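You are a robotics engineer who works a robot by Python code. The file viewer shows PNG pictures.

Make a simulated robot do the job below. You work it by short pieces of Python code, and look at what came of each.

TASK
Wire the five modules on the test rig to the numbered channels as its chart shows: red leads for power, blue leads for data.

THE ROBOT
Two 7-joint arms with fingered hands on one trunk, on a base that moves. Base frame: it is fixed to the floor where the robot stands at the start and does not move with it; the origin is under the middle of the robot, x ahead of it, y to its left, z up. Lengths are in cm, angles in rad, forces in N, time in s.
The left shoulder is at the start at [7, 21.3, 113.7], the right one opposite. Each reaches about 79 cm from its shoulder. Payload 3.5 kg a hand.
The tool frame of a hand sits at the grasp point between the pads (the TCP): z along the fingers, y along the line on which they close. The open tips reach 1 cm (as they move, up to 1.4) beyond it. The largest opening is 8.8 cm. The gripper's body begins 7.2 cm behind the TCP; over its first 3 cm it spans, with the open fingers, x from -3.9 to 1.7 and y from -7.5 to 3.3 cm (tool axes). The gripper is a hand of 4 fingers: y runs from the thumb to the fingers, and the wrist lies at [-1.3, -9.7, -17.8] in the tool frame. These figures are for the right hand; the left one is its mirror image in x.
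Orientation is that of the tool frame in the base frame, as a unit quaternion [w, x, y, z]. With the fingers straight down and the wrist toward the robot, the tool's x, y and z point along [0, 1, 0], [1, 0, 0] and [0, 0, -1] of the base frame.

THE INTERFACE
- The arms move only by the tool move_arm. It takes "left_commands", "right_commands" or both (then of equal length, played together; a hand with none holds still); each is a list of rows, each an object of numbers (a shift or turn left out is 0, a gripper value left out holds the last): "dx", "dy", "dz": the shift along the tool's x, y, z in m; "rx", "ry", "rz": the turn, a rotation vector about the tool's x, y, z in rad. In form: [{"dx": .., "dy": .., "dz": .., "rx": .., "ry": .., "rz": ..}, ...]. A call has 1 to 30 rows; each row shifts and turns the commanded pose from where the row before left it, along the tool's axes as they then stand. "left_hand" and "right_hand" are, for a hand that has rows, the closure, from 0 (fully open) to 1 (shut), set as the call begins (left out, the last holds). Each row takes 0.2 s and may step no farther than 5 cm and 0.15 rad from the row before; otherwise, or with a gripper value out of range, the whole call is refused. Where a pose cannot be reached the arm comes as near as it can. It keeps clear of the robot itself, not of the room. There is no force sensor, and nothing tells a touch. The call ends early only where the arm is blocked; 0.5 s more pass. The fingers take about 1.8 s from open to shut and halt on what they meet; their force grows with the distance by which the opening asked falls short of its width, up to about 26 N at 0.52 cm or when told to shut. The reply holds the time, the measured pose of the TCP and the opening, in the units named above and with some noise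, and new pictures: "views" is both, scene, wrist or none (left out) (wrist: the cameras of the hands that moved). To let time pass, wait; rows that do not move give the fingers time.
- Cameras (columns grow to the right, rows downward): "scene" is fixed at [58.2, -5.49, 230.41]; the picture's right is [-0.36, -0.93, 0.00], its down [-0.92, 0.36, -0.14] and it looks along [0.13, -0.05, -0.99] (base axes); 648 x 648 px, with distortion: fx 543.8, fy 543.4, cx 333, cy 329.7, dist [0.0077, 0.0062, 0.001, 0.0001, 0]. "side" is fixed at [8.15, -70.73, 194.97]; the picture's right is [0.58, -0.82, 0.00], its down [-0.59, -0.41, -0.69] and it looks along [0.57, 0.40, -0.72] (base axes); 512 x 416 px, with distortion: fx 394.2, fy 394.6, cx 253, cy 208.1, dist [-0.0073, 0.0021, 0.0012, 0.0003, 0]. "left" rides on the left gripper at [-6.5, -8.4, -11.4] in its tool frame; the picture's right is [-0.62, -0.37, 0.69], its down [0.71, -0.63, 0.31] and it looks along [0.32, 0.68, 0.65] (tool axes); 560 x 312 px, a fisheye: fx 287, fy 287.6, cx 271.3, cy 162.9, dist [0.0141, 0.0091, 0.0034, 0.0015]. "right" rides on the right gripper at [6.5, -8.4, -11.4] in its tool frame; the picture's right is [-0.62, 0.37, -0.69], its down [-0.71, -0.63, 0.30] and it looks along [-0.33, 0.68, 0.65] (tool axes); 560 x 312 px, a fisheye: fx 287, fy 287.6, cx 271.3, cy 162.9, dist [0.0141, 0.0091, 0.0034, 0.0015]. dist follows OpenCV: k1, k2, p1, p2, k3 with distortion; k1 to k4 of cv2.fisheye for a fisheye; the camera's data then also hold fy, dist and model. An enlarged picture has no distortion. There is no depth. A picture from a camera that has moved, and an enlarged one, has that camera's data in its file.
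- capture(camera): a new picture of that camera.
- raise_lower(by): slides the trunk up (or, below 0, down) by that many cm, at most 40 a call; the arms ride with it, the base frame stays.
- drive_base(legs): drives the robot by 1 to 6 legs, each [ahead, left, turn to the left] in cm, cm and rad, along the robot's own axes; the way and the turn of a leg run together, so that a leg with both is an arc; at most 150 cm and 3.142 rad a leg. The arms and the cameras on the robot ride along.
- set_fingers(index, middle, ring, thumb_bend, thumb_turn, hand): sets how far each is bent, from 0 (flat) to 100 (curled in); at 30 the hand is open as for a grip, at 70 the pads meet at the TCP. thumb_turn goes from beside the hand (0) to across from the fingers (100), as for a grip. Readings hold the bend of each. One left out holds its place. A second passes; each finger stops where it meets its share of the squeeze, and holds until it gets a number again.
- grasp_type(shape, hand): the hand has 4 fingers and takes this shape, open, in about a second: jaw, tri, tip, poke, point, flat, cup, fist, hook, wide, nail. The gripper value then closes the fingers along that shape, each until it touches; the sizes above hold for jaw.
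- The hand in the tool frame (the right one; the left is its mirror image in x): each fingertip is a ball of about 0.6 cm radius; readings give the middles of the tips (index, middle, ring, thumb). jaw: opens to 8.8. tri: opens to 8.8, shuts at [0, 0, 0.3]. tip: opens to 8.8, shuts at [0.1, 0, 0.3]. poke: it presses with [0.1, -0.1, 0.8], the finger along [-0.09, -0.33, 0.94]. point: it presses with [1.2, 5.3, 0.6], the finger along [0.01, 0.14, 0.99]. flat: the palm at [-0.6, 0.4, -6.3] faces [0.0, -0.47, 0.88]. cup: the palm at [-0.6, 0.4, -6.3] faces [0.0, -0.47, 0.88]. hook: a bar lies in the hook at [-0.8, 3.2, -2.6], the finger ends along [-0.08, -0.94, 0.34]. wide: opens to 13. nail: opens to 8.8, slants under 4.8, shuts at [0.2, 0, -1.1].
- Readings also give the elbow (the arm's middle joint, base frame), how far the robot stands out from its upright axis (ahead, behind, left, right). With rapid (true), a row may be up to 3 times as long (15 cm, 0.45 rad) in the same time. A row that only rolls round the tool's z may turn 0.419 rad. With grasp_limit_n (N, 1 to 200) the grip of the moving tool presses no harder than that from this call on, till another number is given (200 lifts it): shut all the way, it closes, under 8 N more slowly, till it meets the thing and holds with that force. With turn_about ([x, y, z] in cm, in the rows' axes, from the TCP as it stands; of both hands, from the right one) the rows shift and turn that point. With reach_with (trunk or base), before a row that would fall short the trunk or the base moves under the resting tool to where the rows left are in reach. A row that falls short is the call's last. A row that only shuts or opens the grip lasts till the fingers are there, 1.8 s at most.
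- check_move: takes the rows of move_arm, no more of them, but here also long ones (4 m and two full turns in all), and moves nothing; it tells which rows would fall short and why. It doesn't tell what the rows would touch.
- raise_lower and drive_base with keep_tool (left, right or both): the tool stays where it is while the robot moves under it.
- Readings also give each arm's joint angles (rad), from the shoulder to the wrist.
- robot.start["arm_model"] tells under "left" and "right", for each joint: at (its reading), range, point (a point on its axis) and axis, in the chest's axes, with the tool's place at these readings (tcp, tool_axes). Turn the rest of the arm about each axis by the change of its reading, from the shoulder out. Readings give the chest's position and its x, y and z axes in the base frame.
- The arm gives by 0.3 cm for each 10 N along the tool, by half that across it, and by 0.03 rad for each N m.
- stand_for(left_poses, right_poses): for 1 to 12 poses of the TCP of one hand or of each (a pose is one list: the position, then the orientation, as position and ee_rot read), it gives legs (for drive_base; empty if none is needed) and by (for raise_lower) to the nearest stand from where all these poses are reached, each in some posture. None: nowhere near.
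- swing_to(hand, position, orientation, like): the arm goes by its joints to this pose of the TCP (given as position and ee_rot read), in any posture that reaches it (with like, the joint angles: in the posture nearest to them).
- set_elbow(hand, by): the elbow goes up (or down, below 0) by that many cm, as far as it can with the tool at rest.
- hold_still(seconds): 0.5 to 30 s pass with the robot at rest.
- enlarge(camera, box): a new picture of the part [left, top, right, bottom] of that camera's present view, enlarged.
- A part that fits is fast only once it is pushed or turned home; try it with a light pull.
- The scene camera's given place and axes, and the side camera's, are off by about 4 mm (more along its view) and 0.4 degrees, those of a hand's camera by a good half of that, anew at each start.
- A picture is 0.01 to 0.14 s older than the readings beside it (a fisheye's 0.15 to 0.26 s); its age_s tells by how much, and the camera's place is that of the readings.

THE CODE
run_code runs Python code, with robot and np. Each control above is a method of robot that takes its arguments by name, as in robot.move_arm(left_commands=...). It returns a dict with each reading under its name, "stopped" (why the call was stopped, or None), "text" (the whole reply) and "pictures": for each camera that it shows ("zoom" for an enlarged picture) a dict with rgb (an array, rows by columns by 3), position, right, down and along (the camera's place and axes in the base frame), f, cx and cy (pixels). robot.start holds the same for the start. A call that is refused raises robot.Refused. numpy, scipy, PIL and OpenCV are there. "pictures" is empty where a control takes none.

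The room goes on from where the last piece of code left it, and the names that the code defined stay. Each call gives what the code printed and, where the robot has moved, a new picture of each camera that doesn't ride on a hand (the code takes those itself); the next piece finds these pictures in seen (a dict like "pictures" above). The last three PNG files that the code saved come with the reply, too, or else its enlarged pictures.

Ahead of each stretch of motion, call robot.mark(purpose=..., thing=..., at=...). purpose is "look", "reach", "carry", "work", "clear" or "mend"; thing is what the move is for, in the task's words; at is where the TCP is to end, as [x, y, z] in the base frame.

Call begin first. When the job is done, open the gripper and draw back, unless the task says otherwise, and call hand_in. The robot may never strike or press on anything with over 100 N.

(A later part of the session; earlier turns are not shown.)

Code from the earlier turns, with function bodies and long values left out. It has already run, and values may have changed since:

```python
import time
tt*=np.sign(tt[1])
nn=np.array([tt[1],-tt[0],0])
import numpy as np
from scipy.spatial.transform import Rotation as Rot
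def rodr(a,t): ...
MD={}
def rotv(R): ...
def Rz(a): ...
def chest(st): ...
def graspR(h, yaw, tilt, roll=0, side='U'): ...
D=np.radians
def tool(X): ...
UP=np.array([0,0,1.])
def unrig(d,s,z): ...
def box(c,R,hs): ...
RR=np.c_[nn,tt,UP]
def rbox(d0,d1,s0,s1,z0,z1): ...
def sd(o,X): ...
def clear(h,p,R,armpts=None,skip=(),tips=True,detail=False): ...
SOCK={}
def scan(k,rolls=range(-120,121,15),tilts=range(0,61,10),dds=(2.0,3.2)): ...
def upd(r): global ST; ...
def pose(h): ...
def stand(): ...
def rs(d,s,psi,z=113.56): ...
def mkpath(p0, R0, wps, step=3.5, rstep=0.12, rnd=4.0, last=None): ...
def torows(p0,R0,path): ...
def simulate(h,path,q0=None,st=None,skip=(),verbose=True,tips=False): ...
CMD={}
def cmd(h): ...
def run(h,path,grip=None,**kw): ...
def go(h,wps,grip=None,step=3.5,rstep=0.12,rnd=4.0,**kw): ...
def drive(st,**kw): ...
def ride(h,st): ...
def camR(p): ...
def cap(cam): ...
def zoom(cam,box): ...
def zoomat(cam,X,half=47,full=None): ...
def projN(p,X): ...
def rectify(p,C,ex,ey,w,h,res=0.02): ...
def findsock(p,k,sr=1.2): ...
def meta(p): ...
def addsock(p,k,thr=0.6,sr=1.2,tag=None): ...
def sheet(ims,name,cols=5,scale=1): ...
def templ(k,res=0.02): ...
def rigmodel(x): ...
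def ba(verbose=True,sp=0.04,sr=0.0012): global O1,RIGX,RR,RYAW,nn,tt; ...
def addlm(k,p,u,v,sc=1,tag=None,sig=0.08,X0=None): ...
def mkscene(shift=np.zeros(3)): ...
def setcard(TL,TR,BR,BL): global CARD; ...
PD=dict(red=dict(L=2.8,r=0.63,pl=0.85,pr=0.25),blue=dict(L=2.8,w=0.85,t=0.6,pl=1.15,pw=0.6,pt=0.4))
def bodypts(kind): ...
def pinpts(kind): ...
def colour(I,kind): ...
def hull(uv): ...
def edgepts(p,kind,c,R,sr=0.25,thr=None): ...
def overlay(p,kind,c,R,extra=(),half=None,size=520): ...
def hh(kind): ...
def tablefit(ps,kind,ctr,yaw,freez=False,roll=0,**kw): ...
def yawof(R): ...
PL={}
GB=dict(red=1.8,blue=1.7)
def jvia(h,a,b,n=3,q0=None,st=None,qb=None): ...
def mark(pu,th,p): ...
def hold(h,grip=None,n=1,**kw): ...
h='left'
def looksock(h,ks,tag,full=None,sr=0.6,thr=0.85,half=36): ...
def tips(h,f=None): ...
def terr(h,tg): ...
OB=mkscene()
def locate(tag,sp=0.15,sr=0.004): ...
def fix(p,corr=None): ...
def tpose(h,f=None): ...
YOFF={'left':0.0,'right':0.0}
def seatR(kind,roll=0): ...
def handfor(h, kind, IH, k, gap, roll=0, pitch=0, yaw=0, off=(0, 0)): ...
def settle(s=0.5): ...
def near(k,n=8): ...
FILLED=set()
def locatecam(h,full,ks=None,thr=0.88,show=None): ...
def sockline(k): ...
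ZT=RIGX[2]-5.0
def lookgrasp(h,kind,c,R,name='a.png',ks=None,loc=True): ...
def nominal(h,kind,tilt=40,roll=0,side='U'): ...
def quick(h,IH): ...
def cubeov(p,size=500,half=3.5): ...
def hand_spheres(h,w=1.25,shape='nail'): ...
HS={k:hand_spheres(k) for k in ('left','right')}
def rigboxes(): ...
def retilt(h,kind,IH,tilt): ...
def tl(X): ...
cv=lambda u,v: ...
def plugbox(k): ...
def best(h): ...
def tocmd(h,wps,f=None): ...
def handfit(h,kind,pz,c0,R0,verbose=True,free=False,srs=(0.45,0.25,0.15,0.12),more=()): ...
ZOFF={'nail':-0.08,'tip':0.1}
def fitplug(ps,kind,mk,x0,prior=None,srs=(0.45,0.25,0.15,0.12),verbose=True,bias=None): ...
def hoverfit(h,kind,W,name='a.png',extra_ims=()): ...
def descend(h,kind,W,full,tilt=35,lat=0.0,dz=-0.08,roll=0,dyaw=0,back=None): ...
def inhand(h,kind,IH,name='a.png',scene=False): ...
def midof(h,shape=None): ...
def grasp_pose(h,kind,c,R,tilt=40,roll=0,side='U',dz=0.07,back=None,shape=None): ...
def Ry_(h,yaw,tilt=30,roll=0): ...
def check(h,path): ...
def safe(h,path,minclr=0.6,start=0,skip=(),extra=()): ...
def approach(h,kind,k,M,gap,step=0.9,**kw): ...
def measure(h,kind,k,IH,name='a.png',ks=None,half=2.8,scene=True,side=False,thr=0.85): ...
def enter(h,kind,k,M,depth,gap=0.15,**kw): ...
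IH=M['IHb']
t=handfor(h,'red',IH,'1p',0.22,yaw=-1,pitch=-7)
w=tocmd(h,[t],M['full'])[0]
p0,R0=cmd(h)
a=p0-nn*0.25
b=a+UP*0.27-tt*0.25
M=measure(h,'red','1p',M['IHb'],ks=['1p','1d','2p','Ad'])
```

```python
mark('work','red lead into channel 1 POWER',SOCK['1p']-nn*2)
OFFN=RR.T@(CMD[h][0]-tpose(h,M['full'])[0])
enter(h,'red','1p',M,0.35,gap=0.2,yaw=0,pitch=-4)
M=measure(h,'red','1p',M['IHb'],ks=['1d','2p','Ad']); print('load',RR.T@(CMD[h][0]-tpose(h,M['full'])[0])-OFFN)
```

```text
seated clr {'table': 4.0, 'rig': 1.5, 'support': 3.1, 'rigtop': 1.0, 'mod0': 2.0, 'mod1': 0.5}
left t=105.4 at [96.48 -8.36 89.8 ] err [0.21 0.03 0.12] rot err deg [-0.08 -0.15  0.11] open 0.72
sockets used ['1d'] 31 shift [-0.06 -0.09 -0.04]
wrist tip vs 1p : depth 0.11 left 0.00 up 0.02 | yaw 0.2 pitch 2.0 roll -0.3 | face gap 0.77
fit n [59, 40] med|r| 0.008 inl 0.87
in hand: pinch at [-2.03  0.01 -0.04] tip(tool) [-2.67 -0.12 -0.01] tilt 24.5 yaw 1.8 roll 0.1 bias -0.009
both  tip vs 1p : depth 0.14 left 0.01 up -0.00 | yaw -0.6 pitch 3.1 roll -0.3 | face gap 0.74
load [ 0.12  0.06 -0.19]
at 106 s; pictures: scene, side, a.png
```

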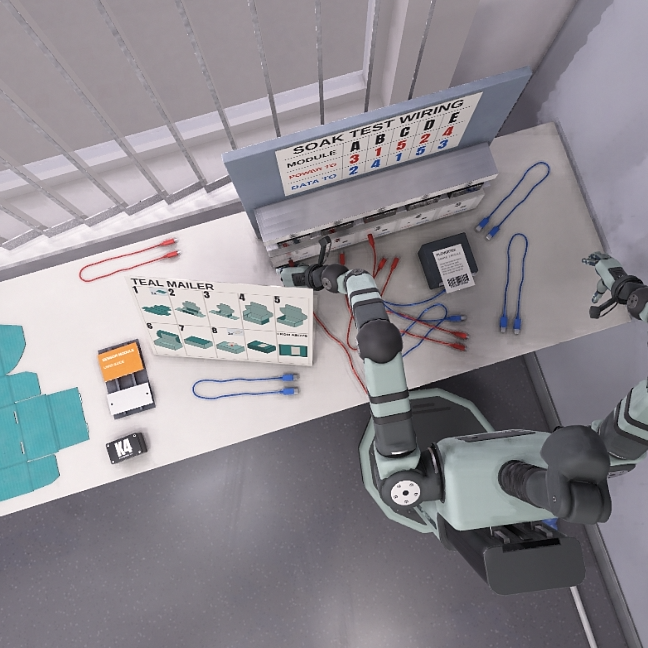

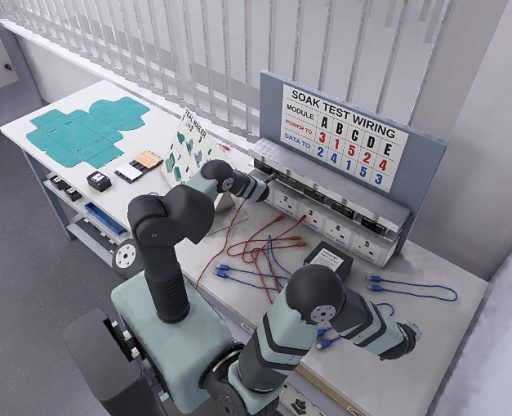

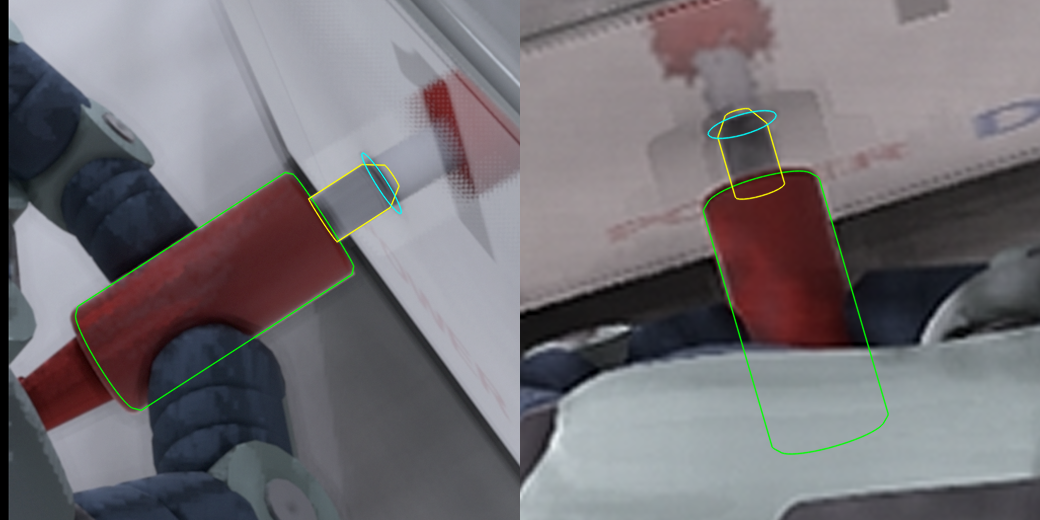

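```python
def press(h,dist,force=22,dl=0,du=0,pitch=0,yaw=0,step=0.3):
    pc,Rc_=cmd(h); piv=pc+Rc_@midof(h); Q=Rz(D(yaw))@rodr(tt,D(-pitch))
    path=[(pc,Rc_)]*2+mkpath(pc,Rc_,[(piv+nn*dist+tt*dl+UP*du+Q@(pc-piv),Q@Rc_)],step=step,rstep=0.03)
    run(h,path,grip=1.0,grasp_limit_n=force); settle()
press(h,1.1,du=0.08,pitch=2)
M=measure(h,'red','1p',M['IHb'],ks=['1d','2p','Ad']); print('load',RR.T@(CMD[h][0]-tpose(h,M['full'])[0])-OFFN)
```

```text
left t=107.9 at [97.   -8.14 89.86] err [-0.41  0.34  0.09] rot err deg [0.2  0.19 0.17] open 0.64
sockets used ['1d'] 32 shift [ 0.01 -0.04 -0.01]
wrist tip vs 1p : depth 0.47 left 0.04 up -0.08 | yaw -4.2 pitch -0.6 roll 0.3 | face gap 0.41
fit n [58, 37] med|r| 0.008 inl 0.97
in hand: pinch at [-1.78  0.03 -0.2 ] tip(tool) [-2.41 -0.35 -0.06] tilt 29.2 yaw -2.6 roll 0.1 bias -0.013
both  tip vs 1p : depth 0.48 left -0.01 up -0.02 | yaw -4.8 pitch 0.2 roll 0.3 | face gap 0.40
load [ 0.62 -0.15 -0.09]
at 108 s; pictures: scene, side, a.png
```

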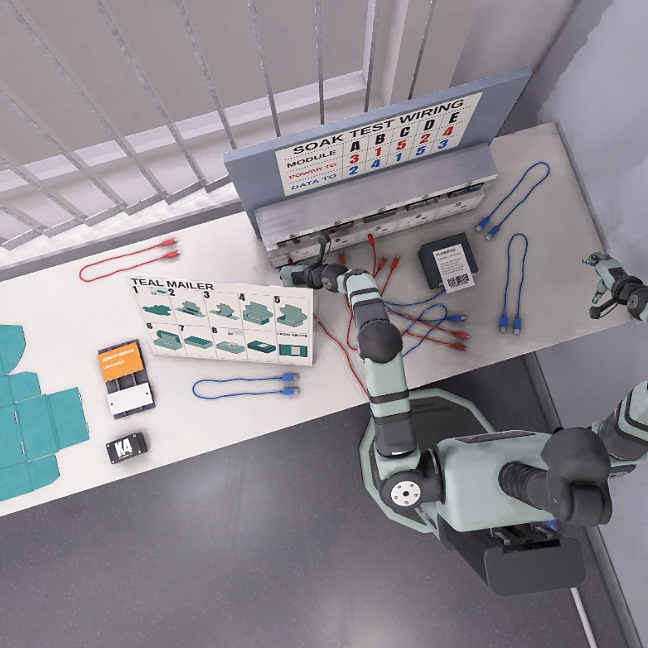

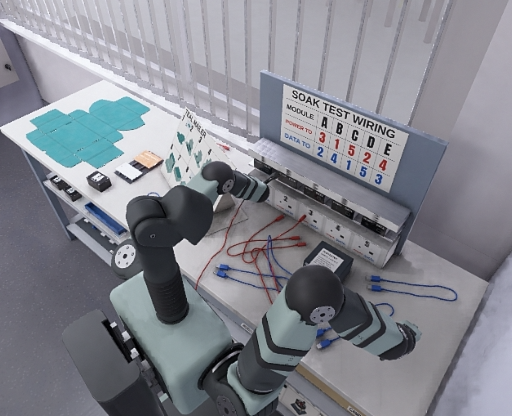

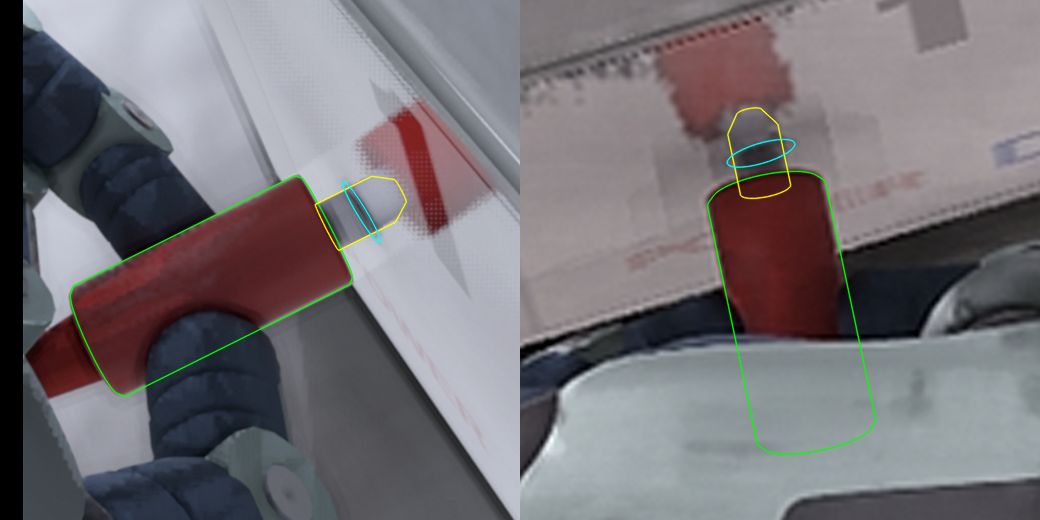

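```python
pc,Rc_=cmd(h); a=pc-tt*0.25
run(h,[(a,Rc_),(a+nn*0.15,Rc_),(a+nn*0.3,Rc_)]); settle()
M=measure(h,'red','1p',M['IHb'],ks=['1d','2p','Ad']); print('load',RR.T@(CMD[h][0]-tpose(h,M['full'])[0])-OFFN)
```

```text
left t=109.4 at [97.4  -8.47 89.9 ] err [-0.29  0.28  0.13] rot err deg [ 0.41 -0.04  0.23] open 0.65
sockets used ['1d'] 33 shift [-0.05 -0.02 -0.01]
wrist tip vs 1p : depth 0.88 left 0.01 up -0.03 | yaw -1.9 pitch -0.3 roll 0.4 | face gap 0.00
fit n [47, 26] med|r| 0.007 inl 0.90
in hand: pinch at [-1.8  -0.   -0.17] tip(tool) [-2.42 -0.2  -0.02] tilt 29.3 yaw -0.1 roll 0.1 bias -0.009
both  tip vs 1p : depth 0.89 left -0.02 up 0.00 | yaw -2.3 pitch 0.2 roll 0.4 | face gap -0.01
load [ 0.55 -0.24 -0.14]
at 110 s; pictures: scene, side, a.png
```

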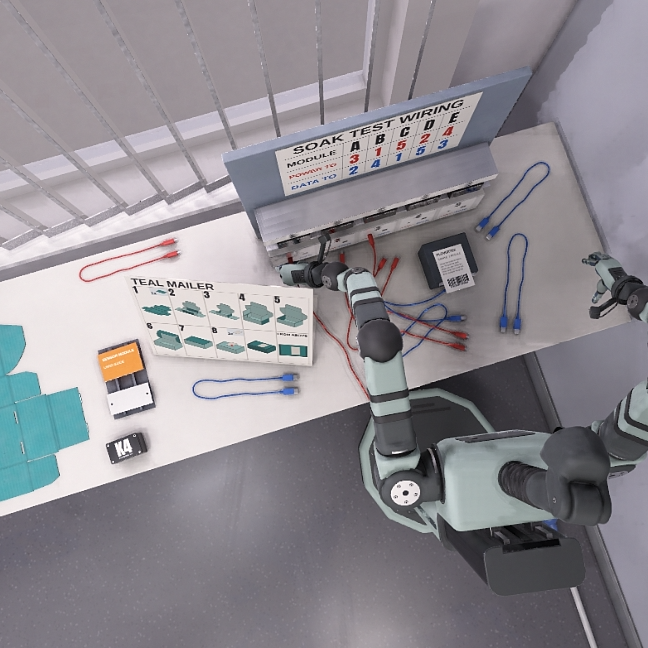

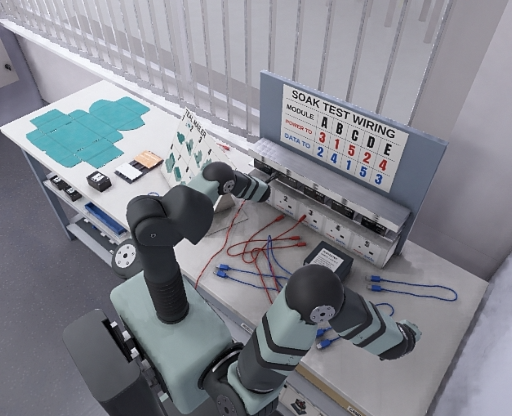

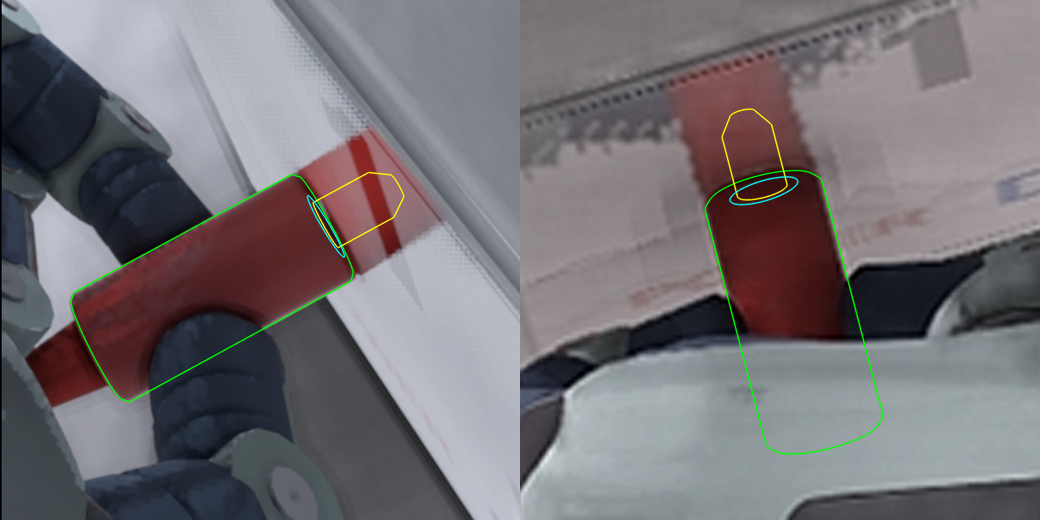

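```python
def pulltest(h,kind,k,M,OFFN,ks=None,**kw):
    load=RR.T@(CMD[h][0]-tpose(h,M['full'])[0])-OFFN; load=np.clip(load*np.array([1,0.8,0.4]),-0.8,0.8)
    pc,Rc_=cmd(h); a=pc-RR@load; mark('work','light pull on the plug in '+k,a-nn*0.35)
    run(h,[(a,Rc_),(a,Rc_),(a,Rc_),(a,Rc_),(a-nn*0.15,Rc_),(a-nn*0.35,Rc_)],grip=1.0,grasp_limit_n=2.5); settle()
    M=measure(h,kind,k,M['IHb'],ks=ks,**kw); print('load',RR.T@(CMD[h][0]-tpose(h,M['full'])[0])-OFFN); return M
M=pulltest(h,'red','1p',M,OFFN,ks=['1d','2p','Ad'])
from scipy.optimize import minimize
def shoulder(h,st=None):
    st=st or stand(); c,C=chest(st); return c+C@MD[h]['pt'][1]
def planvia(h,a,b,vias,st=None,cmid=3.0,floor=4.0,skip=(),xmin=None,shape=None,dmin=28.5,pull=0.0):
    S=hand_spheres(h,1.7,shape or ST[h+'_shape'])[::2]; sh=shoulder(h,st); wr=np.array([1.26 if h=='left' else -1.26,-9.69,-17.79]); obs=[o for k,o in OB.items() if k not in skip]
    V0=[(np.array(p,float),R) for p,R in vias]; n=len(V0)
    def un(x): return [(V0[i][0]+x[6*i:6*i+3],Rot.from_rotvec(x[6*i+3:6*i+6]/20).as_matrix()@V0[i][1]) for i in range(n)]
    ts=np.arange(1,8)/7
    def cost(x,v=False):
        W=[a]+un(x)+[b]; P=[];Rs=[]
        for (p0,R0),(p1,R1) in zip(W[:-1],W[1:]):
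            rv=rotv(R0.T@R1); P.append(p0+(p1-p0)*ts[:,None]); Rs.append(R0@Rot.from_rotvec(rv*ts[:,None]).as_matrix())
        P=np.vstack(P); Rs=np.vstack(Rs); X=P[:,None]+np.einsum('nij,kj->nki',Rs,S[:,:3]); Wr=P+Rs@wr
        fa=Wr+(sh+UP*18-Wr)/np.linalg.norm(sh+UP*18-Wr,axis=1)[:,None]*9; X=np.concatenate([X,fa[:,None]],1); rad=np.r_[S[:,3],4.5]
        clr=np.min([sd(o,X.reshape(-1,3)).reshape(X.shape[:2])-rad for o in obs],0).min(1)
        de=np.minimum(np.linalg.norm(P-a[0],axis=1),np.linalg.norm(P-b[0],axis=1)); need=np.minimum(cmid,0.6+de*0.3)
        low=(X[...,2]-rad).min(1)-ZT; Dd=np.linalg.norm(Wr-sh,axis=1)
        Pa=np.vstack([a[0],P]); Wa=np.vstack([a[0]+a[1]@wr,Wr]); ang=sum(np.linalg.norm(rotv(R0.T@R1)) for (_,R0),(_,R1) in zip(W[:-1],W[1:]))
        L=np.linalg.norm(np.diff(Pa,axis=0),axis=1).sum()*0.6+np.linalg.norm(np.diff(Wa,axis=0),axis=1).sum()*0.4+ang*12
        c=L+20*(np.maximum(need-clr,0)**2).sum()+10*(np.maximum(np.minimum(floor,1+de*0.5)-low,0)**2).sum()+10*(np.maximum(dmin-Dd,0)**2).sum()+10*(np.maximum(Dd-max(56,Dd[-1],np.linalg.norm(Wa[0]-sh)),0)**2).sum()+(0.01+pull)*(x**2).sum()
        if v: print('plan: len %.0f'%L,'min clr-need %.1f'%(clr-need).min(),'wrist dist %.1f..%.1f'%(Dd.min(),Dd.max()))
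        return c
    s=minimize(cost,np.zeros(6*n),method='L-BFGS-B',options=dict(maxiter=25,eps=0.02)); cost(s.x,True); W=un(s.x); print([w[0] for w in W]); return W
FILLED.add('1p'); plugbox('1p')
p0,R0=best(h); g,G=grasp_pose(h,'blue',*PL['b3b'],tilt=40,dz=0.1,shape='tip')
a=(p0+UP*2.5-nn*1.2,R0); b=(g+UP*5.5,G)
t0=time.time(); V=planvia(h,a,b,[([84,-18,98],Ry_(h,-30)),([74,-8,99],Ry_(h,-80,35))],shape='tip'); print(time.time()-t0)
path=mkpath(*cmd(h),tocmd(h,[a]+V+[b,(g+UP*2.4,G)]),step=4.2,rstep=0.13,rnd=3); safe(h,path,start=2)
```

```text
left t=111.4 at [97.05 -8.42 89.98] err [0.24 0.07 0.15] rot err deg [ 0.38 -0.18 -0.13] open 0.72
sockets used ['1d'] 34 shift [ 0.07 -0.05 -0.  ]
wrist tip vs 1p : depth 0.89 left -0.08 up 0.12 | yaw -0.7 pitch 1.9 roll 0.3 | face gap -0.01
fit n [47, 33] med|r| 0.006 inl 0.94
in hand: pinch at [-2.09 -0.01 -0.13] tip(tool) [-2.63 -0.08  0.2 ] tilt 30.1 yaw 3.5 roll 0.2 bias -0.009
both  tip vs 1p : depth 0.89 left 0.01 up -0.01 | yaw 1.0 pitch -0.5 roll 0.2 | face gap -0.01
load [-0.06  0.02 -0.15]
plan: len 82 min clr-need -0.1 wrist dist 28.4..44.2
[array([ 83.95, -20.33, 101.67]), array([ 72.  , -15.47, 102.77])]
3.4501900672912598
left 18 rows; worst clr (2.93, 'card', 0) min margin 0.19 max err 0.00 q [ 1.42  2.02  1.41  1.77  0.69 -0.76 -1.42] elbow [ 35.99  16.62 114.64]
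every row is in reach
at 112 s; pictures: scene, side, a.png
```

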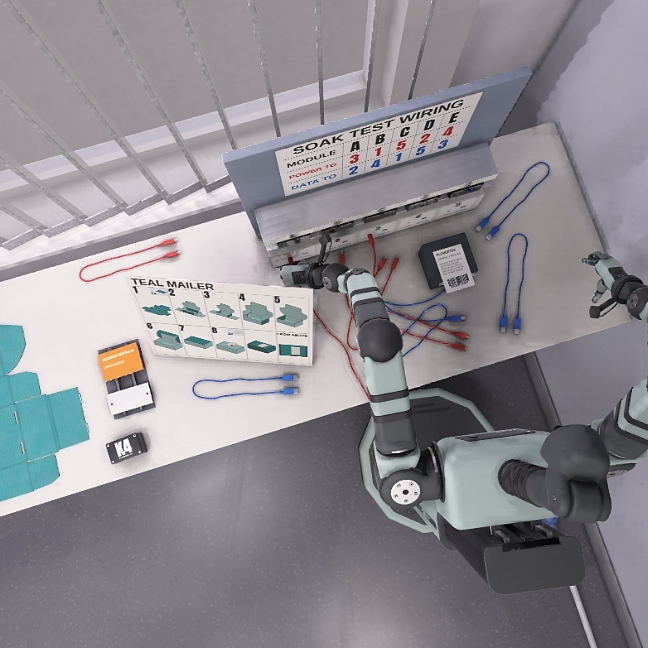

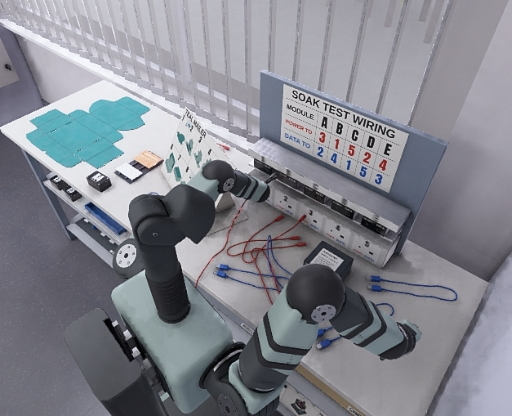

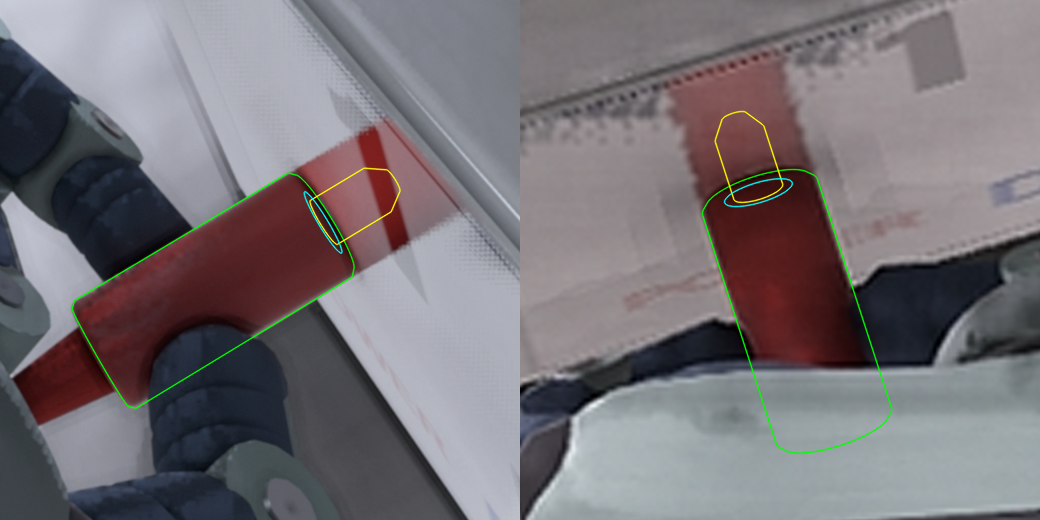

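```python
wps=tocmd(h,[a]+V+[b]); path=mkpath(*cmd(h),wps,step=4.2,rstep=0.13,rnd=3)
mark('clear','red lead in channel 1 POWER',a[0]); hold(h,0.79,grasp_limit_n=5)
mark('reach','blue lead for module C data, first plug',g); run(h,path)
upd(robot.grasp_type(shape='tip',hand=h)); HS[h]=hand_spheres(h,1.5,'tip')
p1=tocmd(h,[(g+UP*2.4,G)])[0]; p0,R0=cmd(h); run(h,[(p0+(p1[0]-p0)*t,p1[1]) for t in (0.1,0.25,0.45,0.65,0.85,1)],grip=0.745); r=settle(); print(r['left_fingertips'])
W2,full=hoverfit(h,'blue',PL['b3b'])
```

```text
open 1.95 tips [-0.24, 1.49, -1.07] [-0.19, -1.61, -1.1] None
left t=117.9 at [66.4   5.14 92.04] err [ 0.02  0.09 -0.32] rot err deg [-0.2  -0.33 -0.18] open 1.95
left t=121.6 at [66.94  5.03 89.54] err [ 0.36  0.08 -0.14] rot err deg [-0.01 -0.48  0.22] open 2.15
[[-0.02, 1.69, 0.36], [0.69, -0.25, -4.0], [2.06, -0.62, -4.67], [0.04, -1.6, 0.23]]
fit n [59] med|r| 0.004 inl 1.00
camera shift [-0.1  -0.1   0.02] prior [-0.07  0.03 -0.  ] dyaw -0.1 tips in plug frame [array([-1.89,  2.07,  2.58]), array([-2.01, -1.22,  2.63])]
at 122 s; pictures: scene, side, a.png
```

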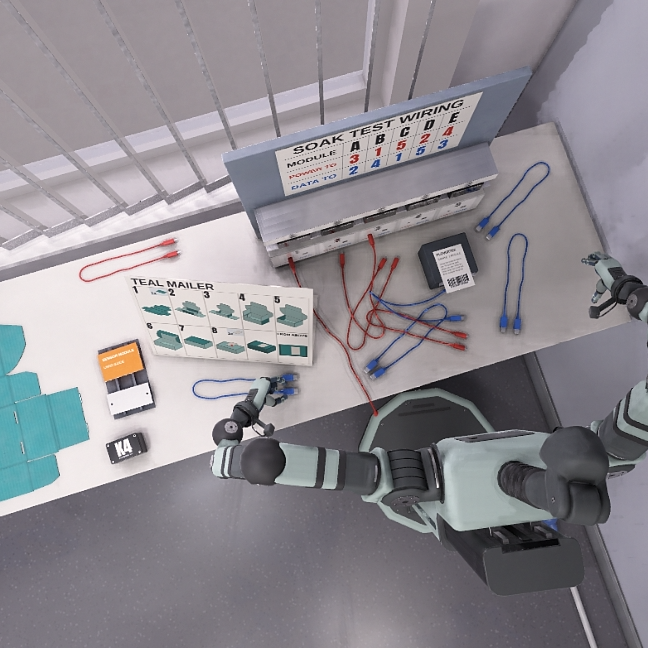

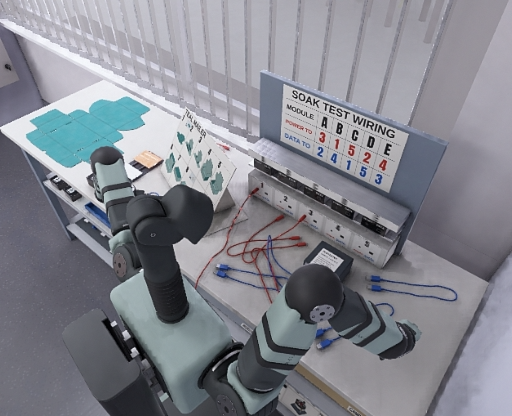

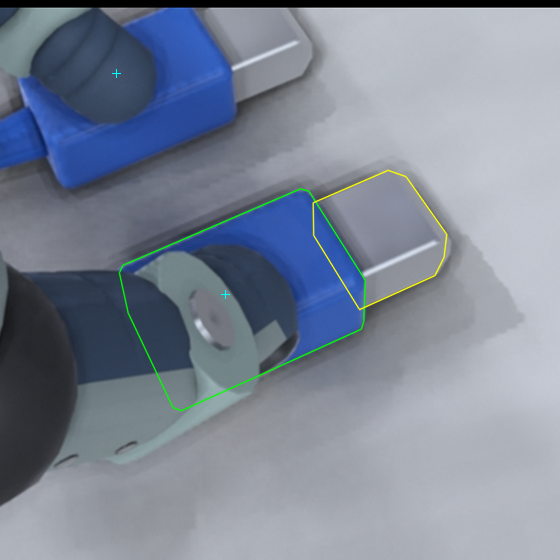

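```python
g,G=descend(h,'blue',W2,full,tilt=40,dz=0.12); r=settle(); print(r['left_fingertips'])
W3,full=hoverfit(h,'blue',W2,name=None); z=zoomat(h,W3[0]-W3[1][:,0]*0.7,52,full); z['dx']=full['dx']
sheet([overlay(z,'blue',*W3,extra=tips(h,full),size=900,half=2.7)],'a.png')
```

```text
left t=123.4 at [66.42  5.13 87.18] err [ 0.17 -0.01  0.03] rot err deg [ 0.05 -0.3  -0.14] open 2.15
[[-0.02, 1.69, 0.36], [0.69, -0.25, -4.0], [2.06, -0.62, -4.67], [0.04, -1.6, 0.23]]
fit n [77] med|r| 0.004 inl 0.83
camera shift [-0.18 -0.1  -0.06] prior [-0.11  0.03 -0.02] dyaw 0.1 tips in plug frame [array([-1.79,  1.54,  0.17]), array([-1.94, -1.75,  0.23])]
at 124 s; pictures: scene, side, a.png
```

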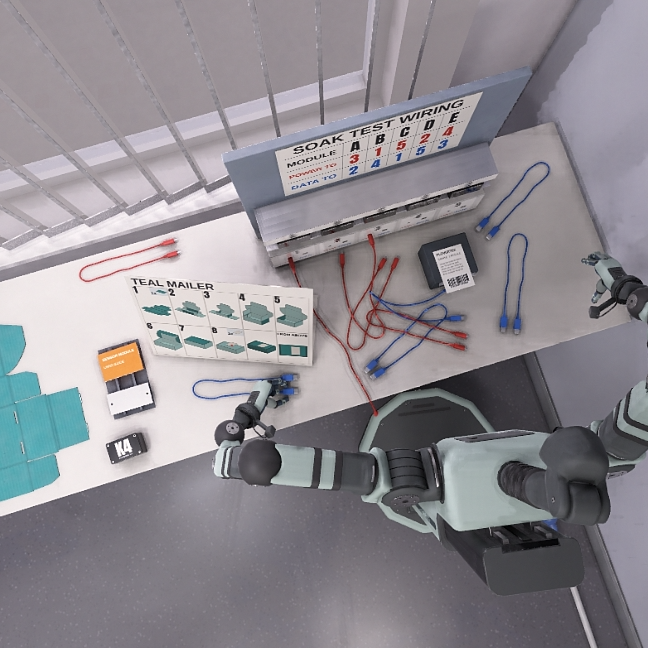

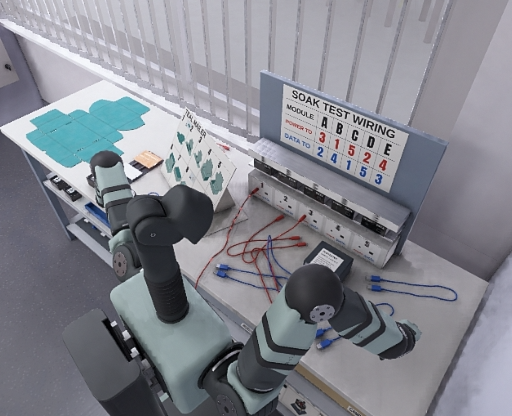

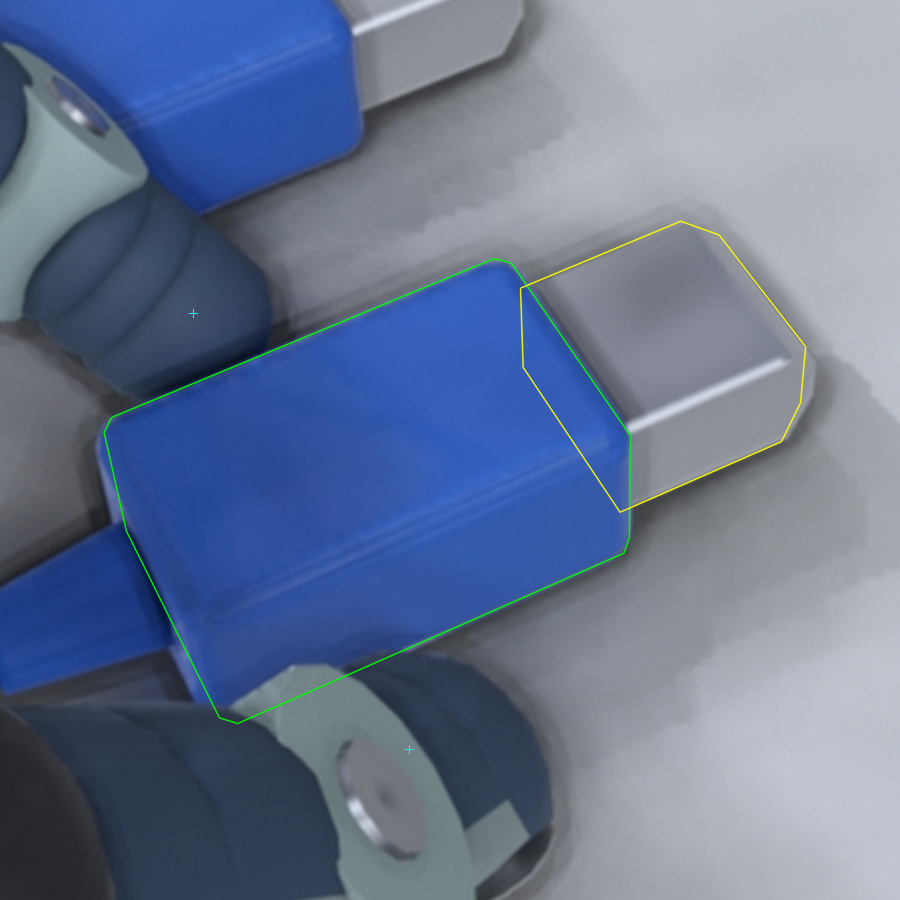

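```python
PD['blue'].update(L=2.76,w=0.8,t=0.6,pl=1.35)
def handfit(h,kind,pz,c0,R0,verbose=True,free=False,srs=(0.45,0.25,0.15,0.12),more=()):
    pt,Rt=tpose(h,pz); ft=np.array(ST[h+'_fingertips'])[[0,3]]; mid=midof(h); mid[1]=ft[:,1].mean(); ax=np.array([0,1.,0])
    m0=c0-R0[:,0]*GB[kind]
    def loc(x):
        R=R0@Rot.from_rotvec(x[3:6]).as_matrix(); return m0+R0@x[:3]+R[:,0]*GB[kind],R
    def mk(x): c,R=loc(x); return pt+Rt@c,Rt@R
    def prior(x):
        c,R=loc(x); q=R.T@(mid-c); a=R.T@ax
        return np.array([(q[1]-YOFF[h])/(0.5 if free else 0.06),(q[2]-ZOFF[ST[h+'_shape']])/0.17,a[0]/(0.2 if free else 0.07),(x[3]/0.001 if kind=='red' else a[2]/(0.2 if free else 0.06)),x[4]/0.3,(x[6]+0.006)/0.012])
    x=fitplug([pz]+list(more),kind,mk,np.zeros(7),prior,verbose=verbose,srs=srs,bias=6); c,R=loc(x)
    if verbose: print('in hand: pinch at',R.T@(mid-c),'tilt %.1f'%np.degrees(np.arctan2(R[2,0],abs(R[0,0]))),'yaw %.1f'%np.degrees(np.arcsin(R[1,0])),'roll %.1f'%np.degrees(np.arcsin((R.T@ax)[2])),'bias %.3f'%x[6])
    return (c,R),mk(x)
def nominal(h,kind,tilt=40,roll=0,side='U'):
    R=graspR(h,0,D(tilt),D(roll) if kind=='blue' else 0,side).T
    return midof(h)+R[:,0]*GB[kind],R
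ZOFF.update(nail=-0.05,tip=0.12)
p0,R0=cmd(h); run(h,[(p0-UP*0.1,R0)]+[(p0-UP*0.1,R0)]*4,grip=1.0,grasp_limit_n=6)
p0,R0=cmd(h); mark('carry','blue lead into channel 1 DATA',p0+UP*3)
r=run(h,[(p0+UP*d,R0) for d in (0,0.6,1.4,2.2,3.0)],grip=1.0,grasp_limit_n=15); r=settle(); print(r['left_fingertips'])
IH,I1=inhand(h,'blue',nominal(h,'blue'),None); r=settle(1.0); print(r['left_fingertips']); IH,I2=inhand(h,'blue',IH,None); sheet([I1,I2],'a.png')
```

```text
left t=125.4 at [66.36  5.14 87.05] err [0.11 0.   0.  ] rot err deg [ 0.05 -0.3  -0.14] open 1.19
left t=126.9 at [66.25  5.28 89.96] err [ 0.    0.14 -0.09] rot err deg [ 0.05 -0.3  -0.14] open 1.12
[[-0.13, 0.98, 0.28], [0.74, -0.1, -4.89], [2.17, -0.39, -5.53], [-0.05, -1.23, 0.23]]
fit n [54] med|r| 0.006 inl 1.00
in hand: pinch at [-1.86 -0.02  0.14] tilt 40.5 yaw -1.1 roll -0.7 bias -0.009
[[-0.13, 0.98, 0.28], [0.74, -0.1, -4.89], [2.17, -0.39, -5.53], [-0.05, -1.23, 0.23]]
fit n [54] med|r| 0.006 inl 1.00
in hand: pinch at [-1.86 -0.02  0.13] tilt 40.5 yaw -1.2 roll -0.6 bias -0.009
at 128 s; pictures: scene, side, a.png
```

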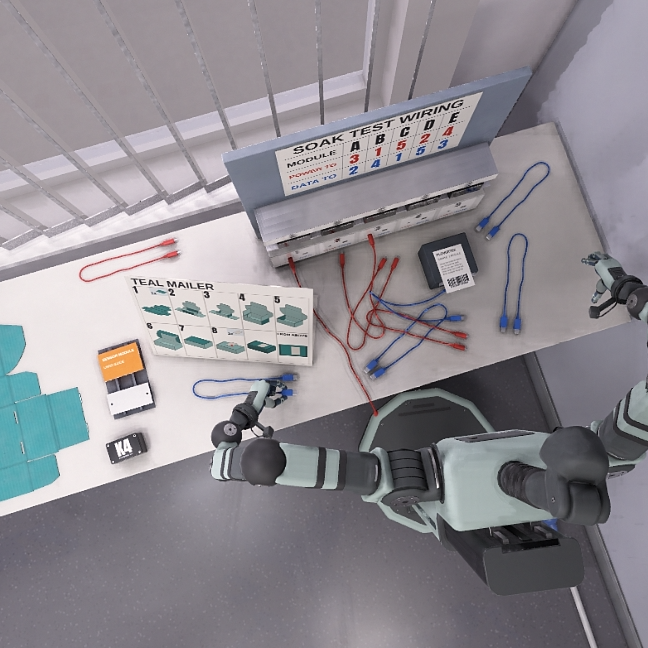

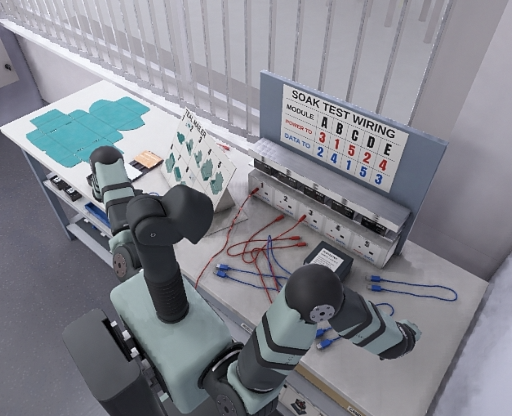

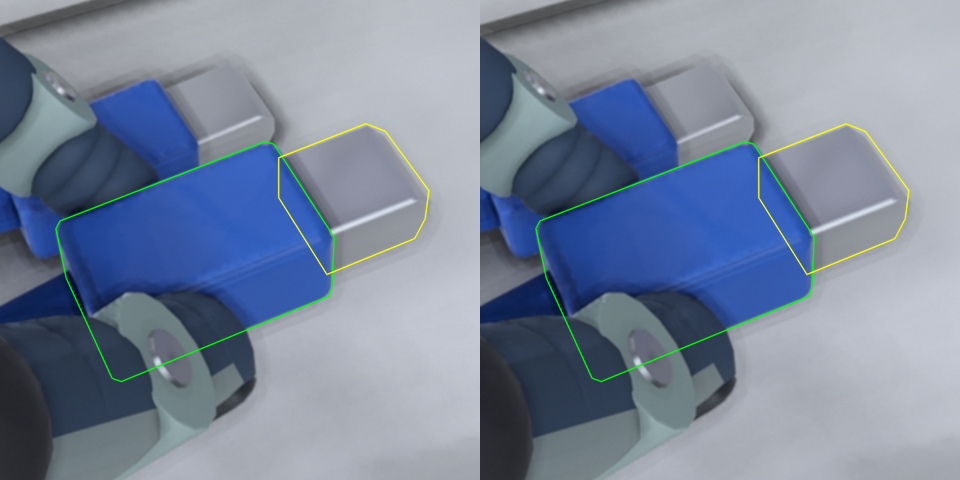

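```python
def carry(h,kind,k,IH,vias,gap=0.8,first=None,step=3.6,pre=(3.0,0,1.5),thing='',**kw):
    tg=handfor(h,kind,IH,k,gap,**kw); print('seated clr',clear(h,*handfor(h,kind,IH,k,-PD[kind]['pl'],**kw),detail=True))
    a=best(h); b=(tg[0]-nn*pre[0]+tt*pre[1]+UP*pre[2],tg[1]); V=planvia(h,first or a,b,vias) if vias else []
    path=mkpath(*cmd(h),tocmd(h,([first] if first else [])+V+[b,tg]),step=step,rstep=0.12,rnd=3)
    safe(h,path,minclr=0.5,extra=[(path[-1][0]+nn*(gap+PD[kind]['pl']+0.8),path[-1][1])])
    mark('carry',thing,tg[0]); run(h,path); settle()
carry(h,'blue','1d',IH,[([70,-14,98],Ry_(h,-75,38)),([83,-20,97],Ry_(h,-30,38))],gap=0.9,thing='blue lead into channel 1 DATA')
M=measure(h,'blue','1d',IH,ks=['1d','2p','2d','Ad','Bp'])
```

```text
seated clr {'table': 4.5, 'rig': 1.3, 'rigtop': 4.0, 'mod0': 5.6, 'mod1': 3.5, 'plug1p': 0.4}
plan: len 75 min clr-need -0.0 wrist dist 28.6..40.5
[array([ 69.01, -17.62,  98.99]), array([ 81.3 , -19.12,  96.  ])]
left 24 rows; worst clr (1.77, 'plug1p', 23) min margin 0.20 max err 0.00 q [2.1  0.07 0.23 1.59 0.98 0.09 1.76] elbow [ 65.54 -17.77 126.25]
every row is in reach
left t=134.1 at [ 94.13 -12.79  91.54] err [ 0.26 -0.06  0.04] rot err deg [-0.04 -0.12 -0.27] open 1.03
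sockets used ['1d', '2p'] 35 shift [ 0.05 -0.11 -0.04]
wrist tip vs 1d : depth -0.40 left 0.37 up 0.39 | yaw 7.7 pitch 3.5 roll -4.6 | face gap 1.74
fit n [64, 50] med|r| 0.010 inl 0.88
in hand: pinch at [-2.03  0.03 -0.03] tilt 30.4 yaw 2.4 roll 2.4 bias -0.014
both  tip vs 1d : depth -0.49 left 0.09 up 0.83 | yaw 3.7 pitch 9.9 roll -3.3 | face gap 1.82
at 135 s; pictures: scene, side, a.png
```

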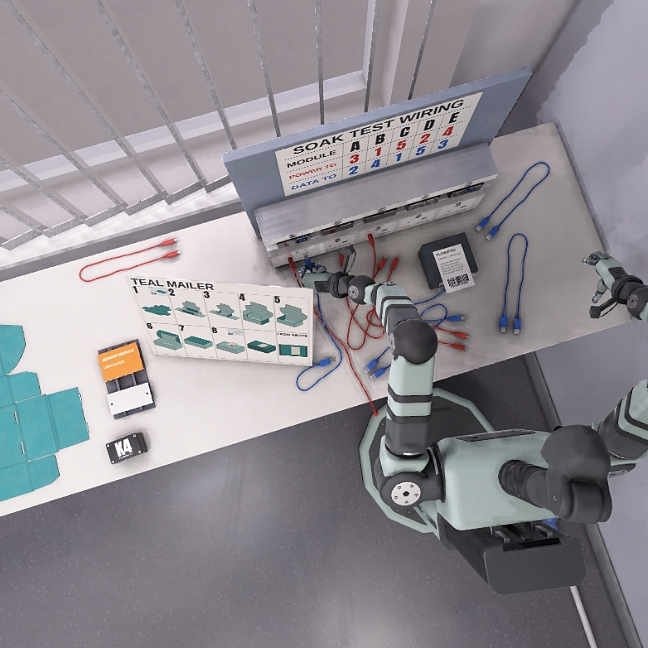

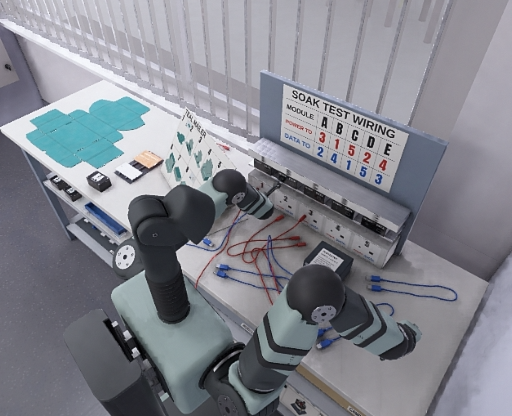

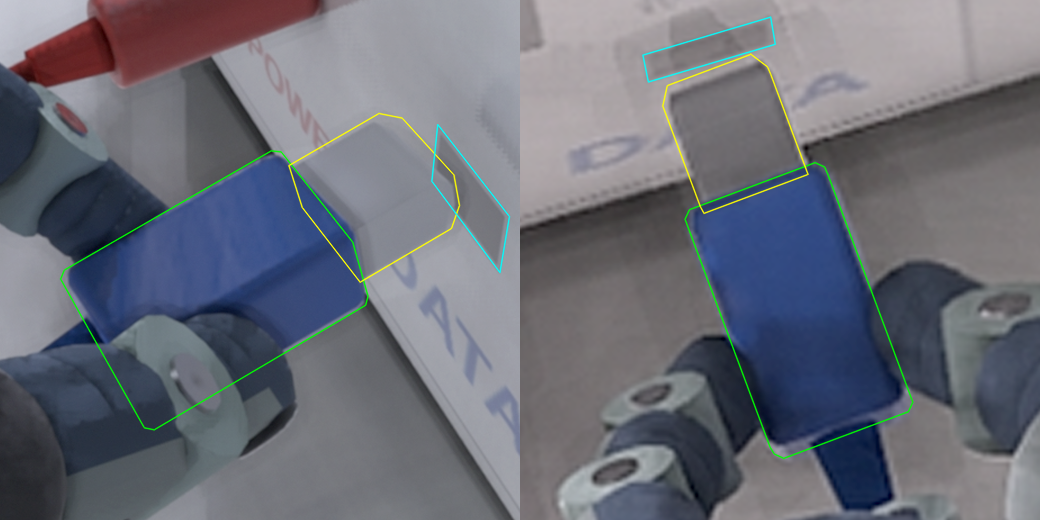

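```python
PD['blue'].update(L=2.73,w=0.79,t=0.59,pl=1.3)
def align(h,kind,k,M,gap,**kw):
    IH=M['IHb']; t=handfor(h,kind,IH,k,gap,**kw); print('seated clr',clear(h,*handfor(h,kind,IH,k,-PD[kind]['pl'],**kw),detail=True))
    p0,R0=cmd(h); path=mkpath(p0,R0,tocmd(h,[t],M['full']),step=0.7,rstep=0.05)
    tx=check(h,path+[(path[-1][0]+nn*(gap+PD[kind]['pl']+0.8),path[-1][1])])
    if 'every row' not in tx: raise RuntimeError(tx)
    mark('work','plug into '+k,t[0]); run(h,path); settle()
IHx,Wx=handfit(h,'blue',M['pz'],*M['IHb'],more=[M['scene']],srs=(0.2,0.12,0.12)); M['IHb']=IHx
align(h,'blue','1d',M,0.3,pitch=-1)
M=measure(h,'blue','1d',M['IHb'],ks=['1d','2p','2d','Ad','Bp'])
```

```text
fit n [62, 50] med|r| 0.008 inl 0.90
in hand: pinch at [-2.02  0.03 -0.04] tilt 30.7 yaw 2.5 roll 1.4 bias -0.002
seated clr {'table': 4.2, 'rig': 1.4, 'rigtop': 2.5, 'mod0': 5.1, 'mod1': 2.0, 'plug1p': 0.5}
left t=136.3 at [ 94.26 -12.51  91.29] err [0.16 0.11 0.07] rot err deg [ 0.23 -0.24 -0.18] open 1.01
sockets used ['1d', '2p'] 36 shift [ 0.13 -0.02  0.02]
wrist tip vs 1d : depth -0.51 left -0.16 up -0.44 | yaw -2.9 pitch -4.9 roll 1.1 | face gap 1.81
fit n [64, 48] med|r| 0.007 inl 0.99
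in hand: pinch at [-1.95  0.07  0.  ] tilt 35.8 yaw -1.5 roll 1.8 bias -0.001
both  tip vs 1d : depth -0.52 left -0.24 up -0.32 | yaw -3.8 pitch -3.9 roll -0.3 | face gap 1.81
at 137 s; pictures: scene, side, a.png
```

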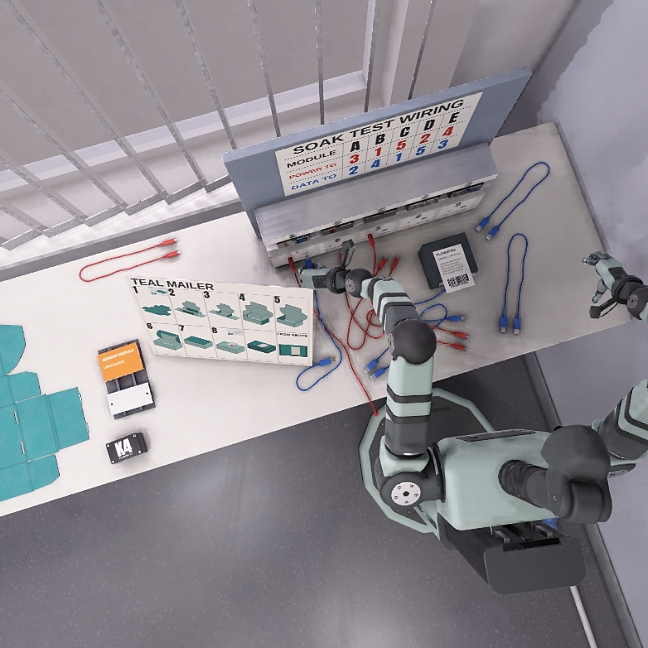

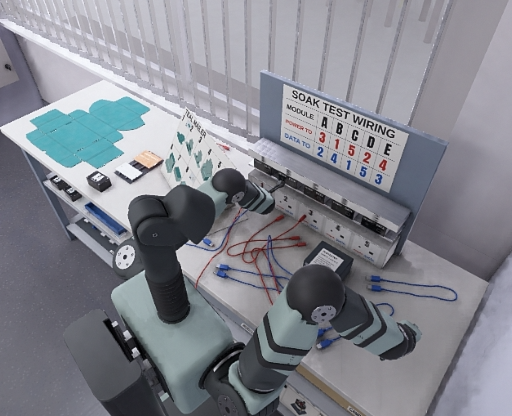

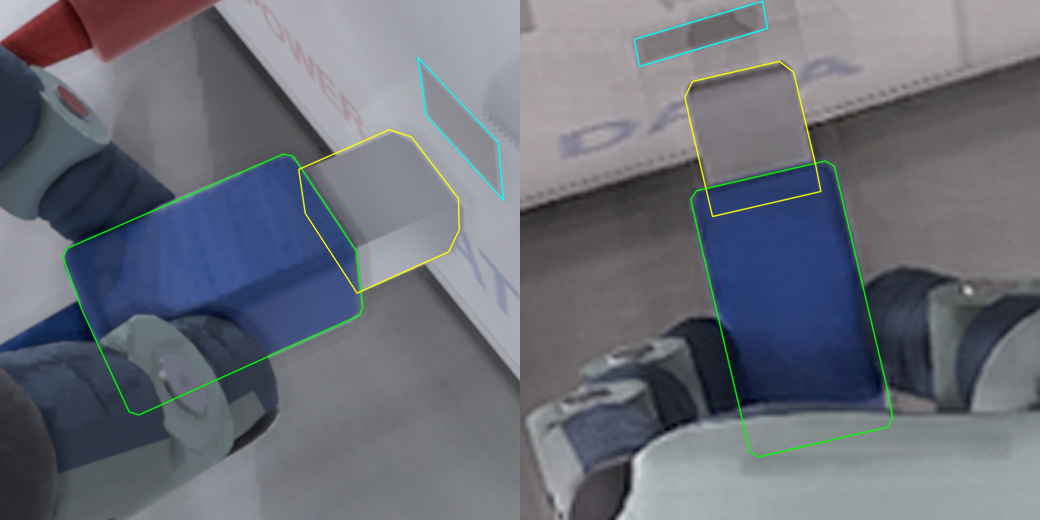

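```python
align(h,'blue','1d',M,0.2)
M=measure(h,'blue','1d',M['IHb'],ks=['1d','2p','2d','Ad','Bp'])
```

```text
seated clr {'table': 4.3, 'rig': 1.3, 'rigtop': 2.8, 'mod0': 5.4, 'mod1': 2.3, 'plug1p': 0.5}
left t=137.7 at [ 94.63 -12.62  91.32] err [0.25 0.   0.01] rot err deg [ 0.24 -0.24 -0.26] open 1.01
sockets used ['2p', 'Bp'] 37 shift [ 0.06 -0.02  0.09]
wrist tip vs 1d : depth -0.17 left 0.04 up -0.09 | yaw 0.7 pitch -1.3 roll 1.6 | face gap 1.47
fit n [64, 56] med|r| 0.008 inl 0.97
in hand: pinch at [-1.96  0.05  0.03] tilt 35.7 yaw -1.6 roll 1.1 bias 0.001
both  tip vs 1d : depth -0.17 left -0.03 up 0.01 | yaw -0.3 pitch -0.2 roll 0.9 | face gap 1.47
at 138 s; pictures: scene, side, a.png
```

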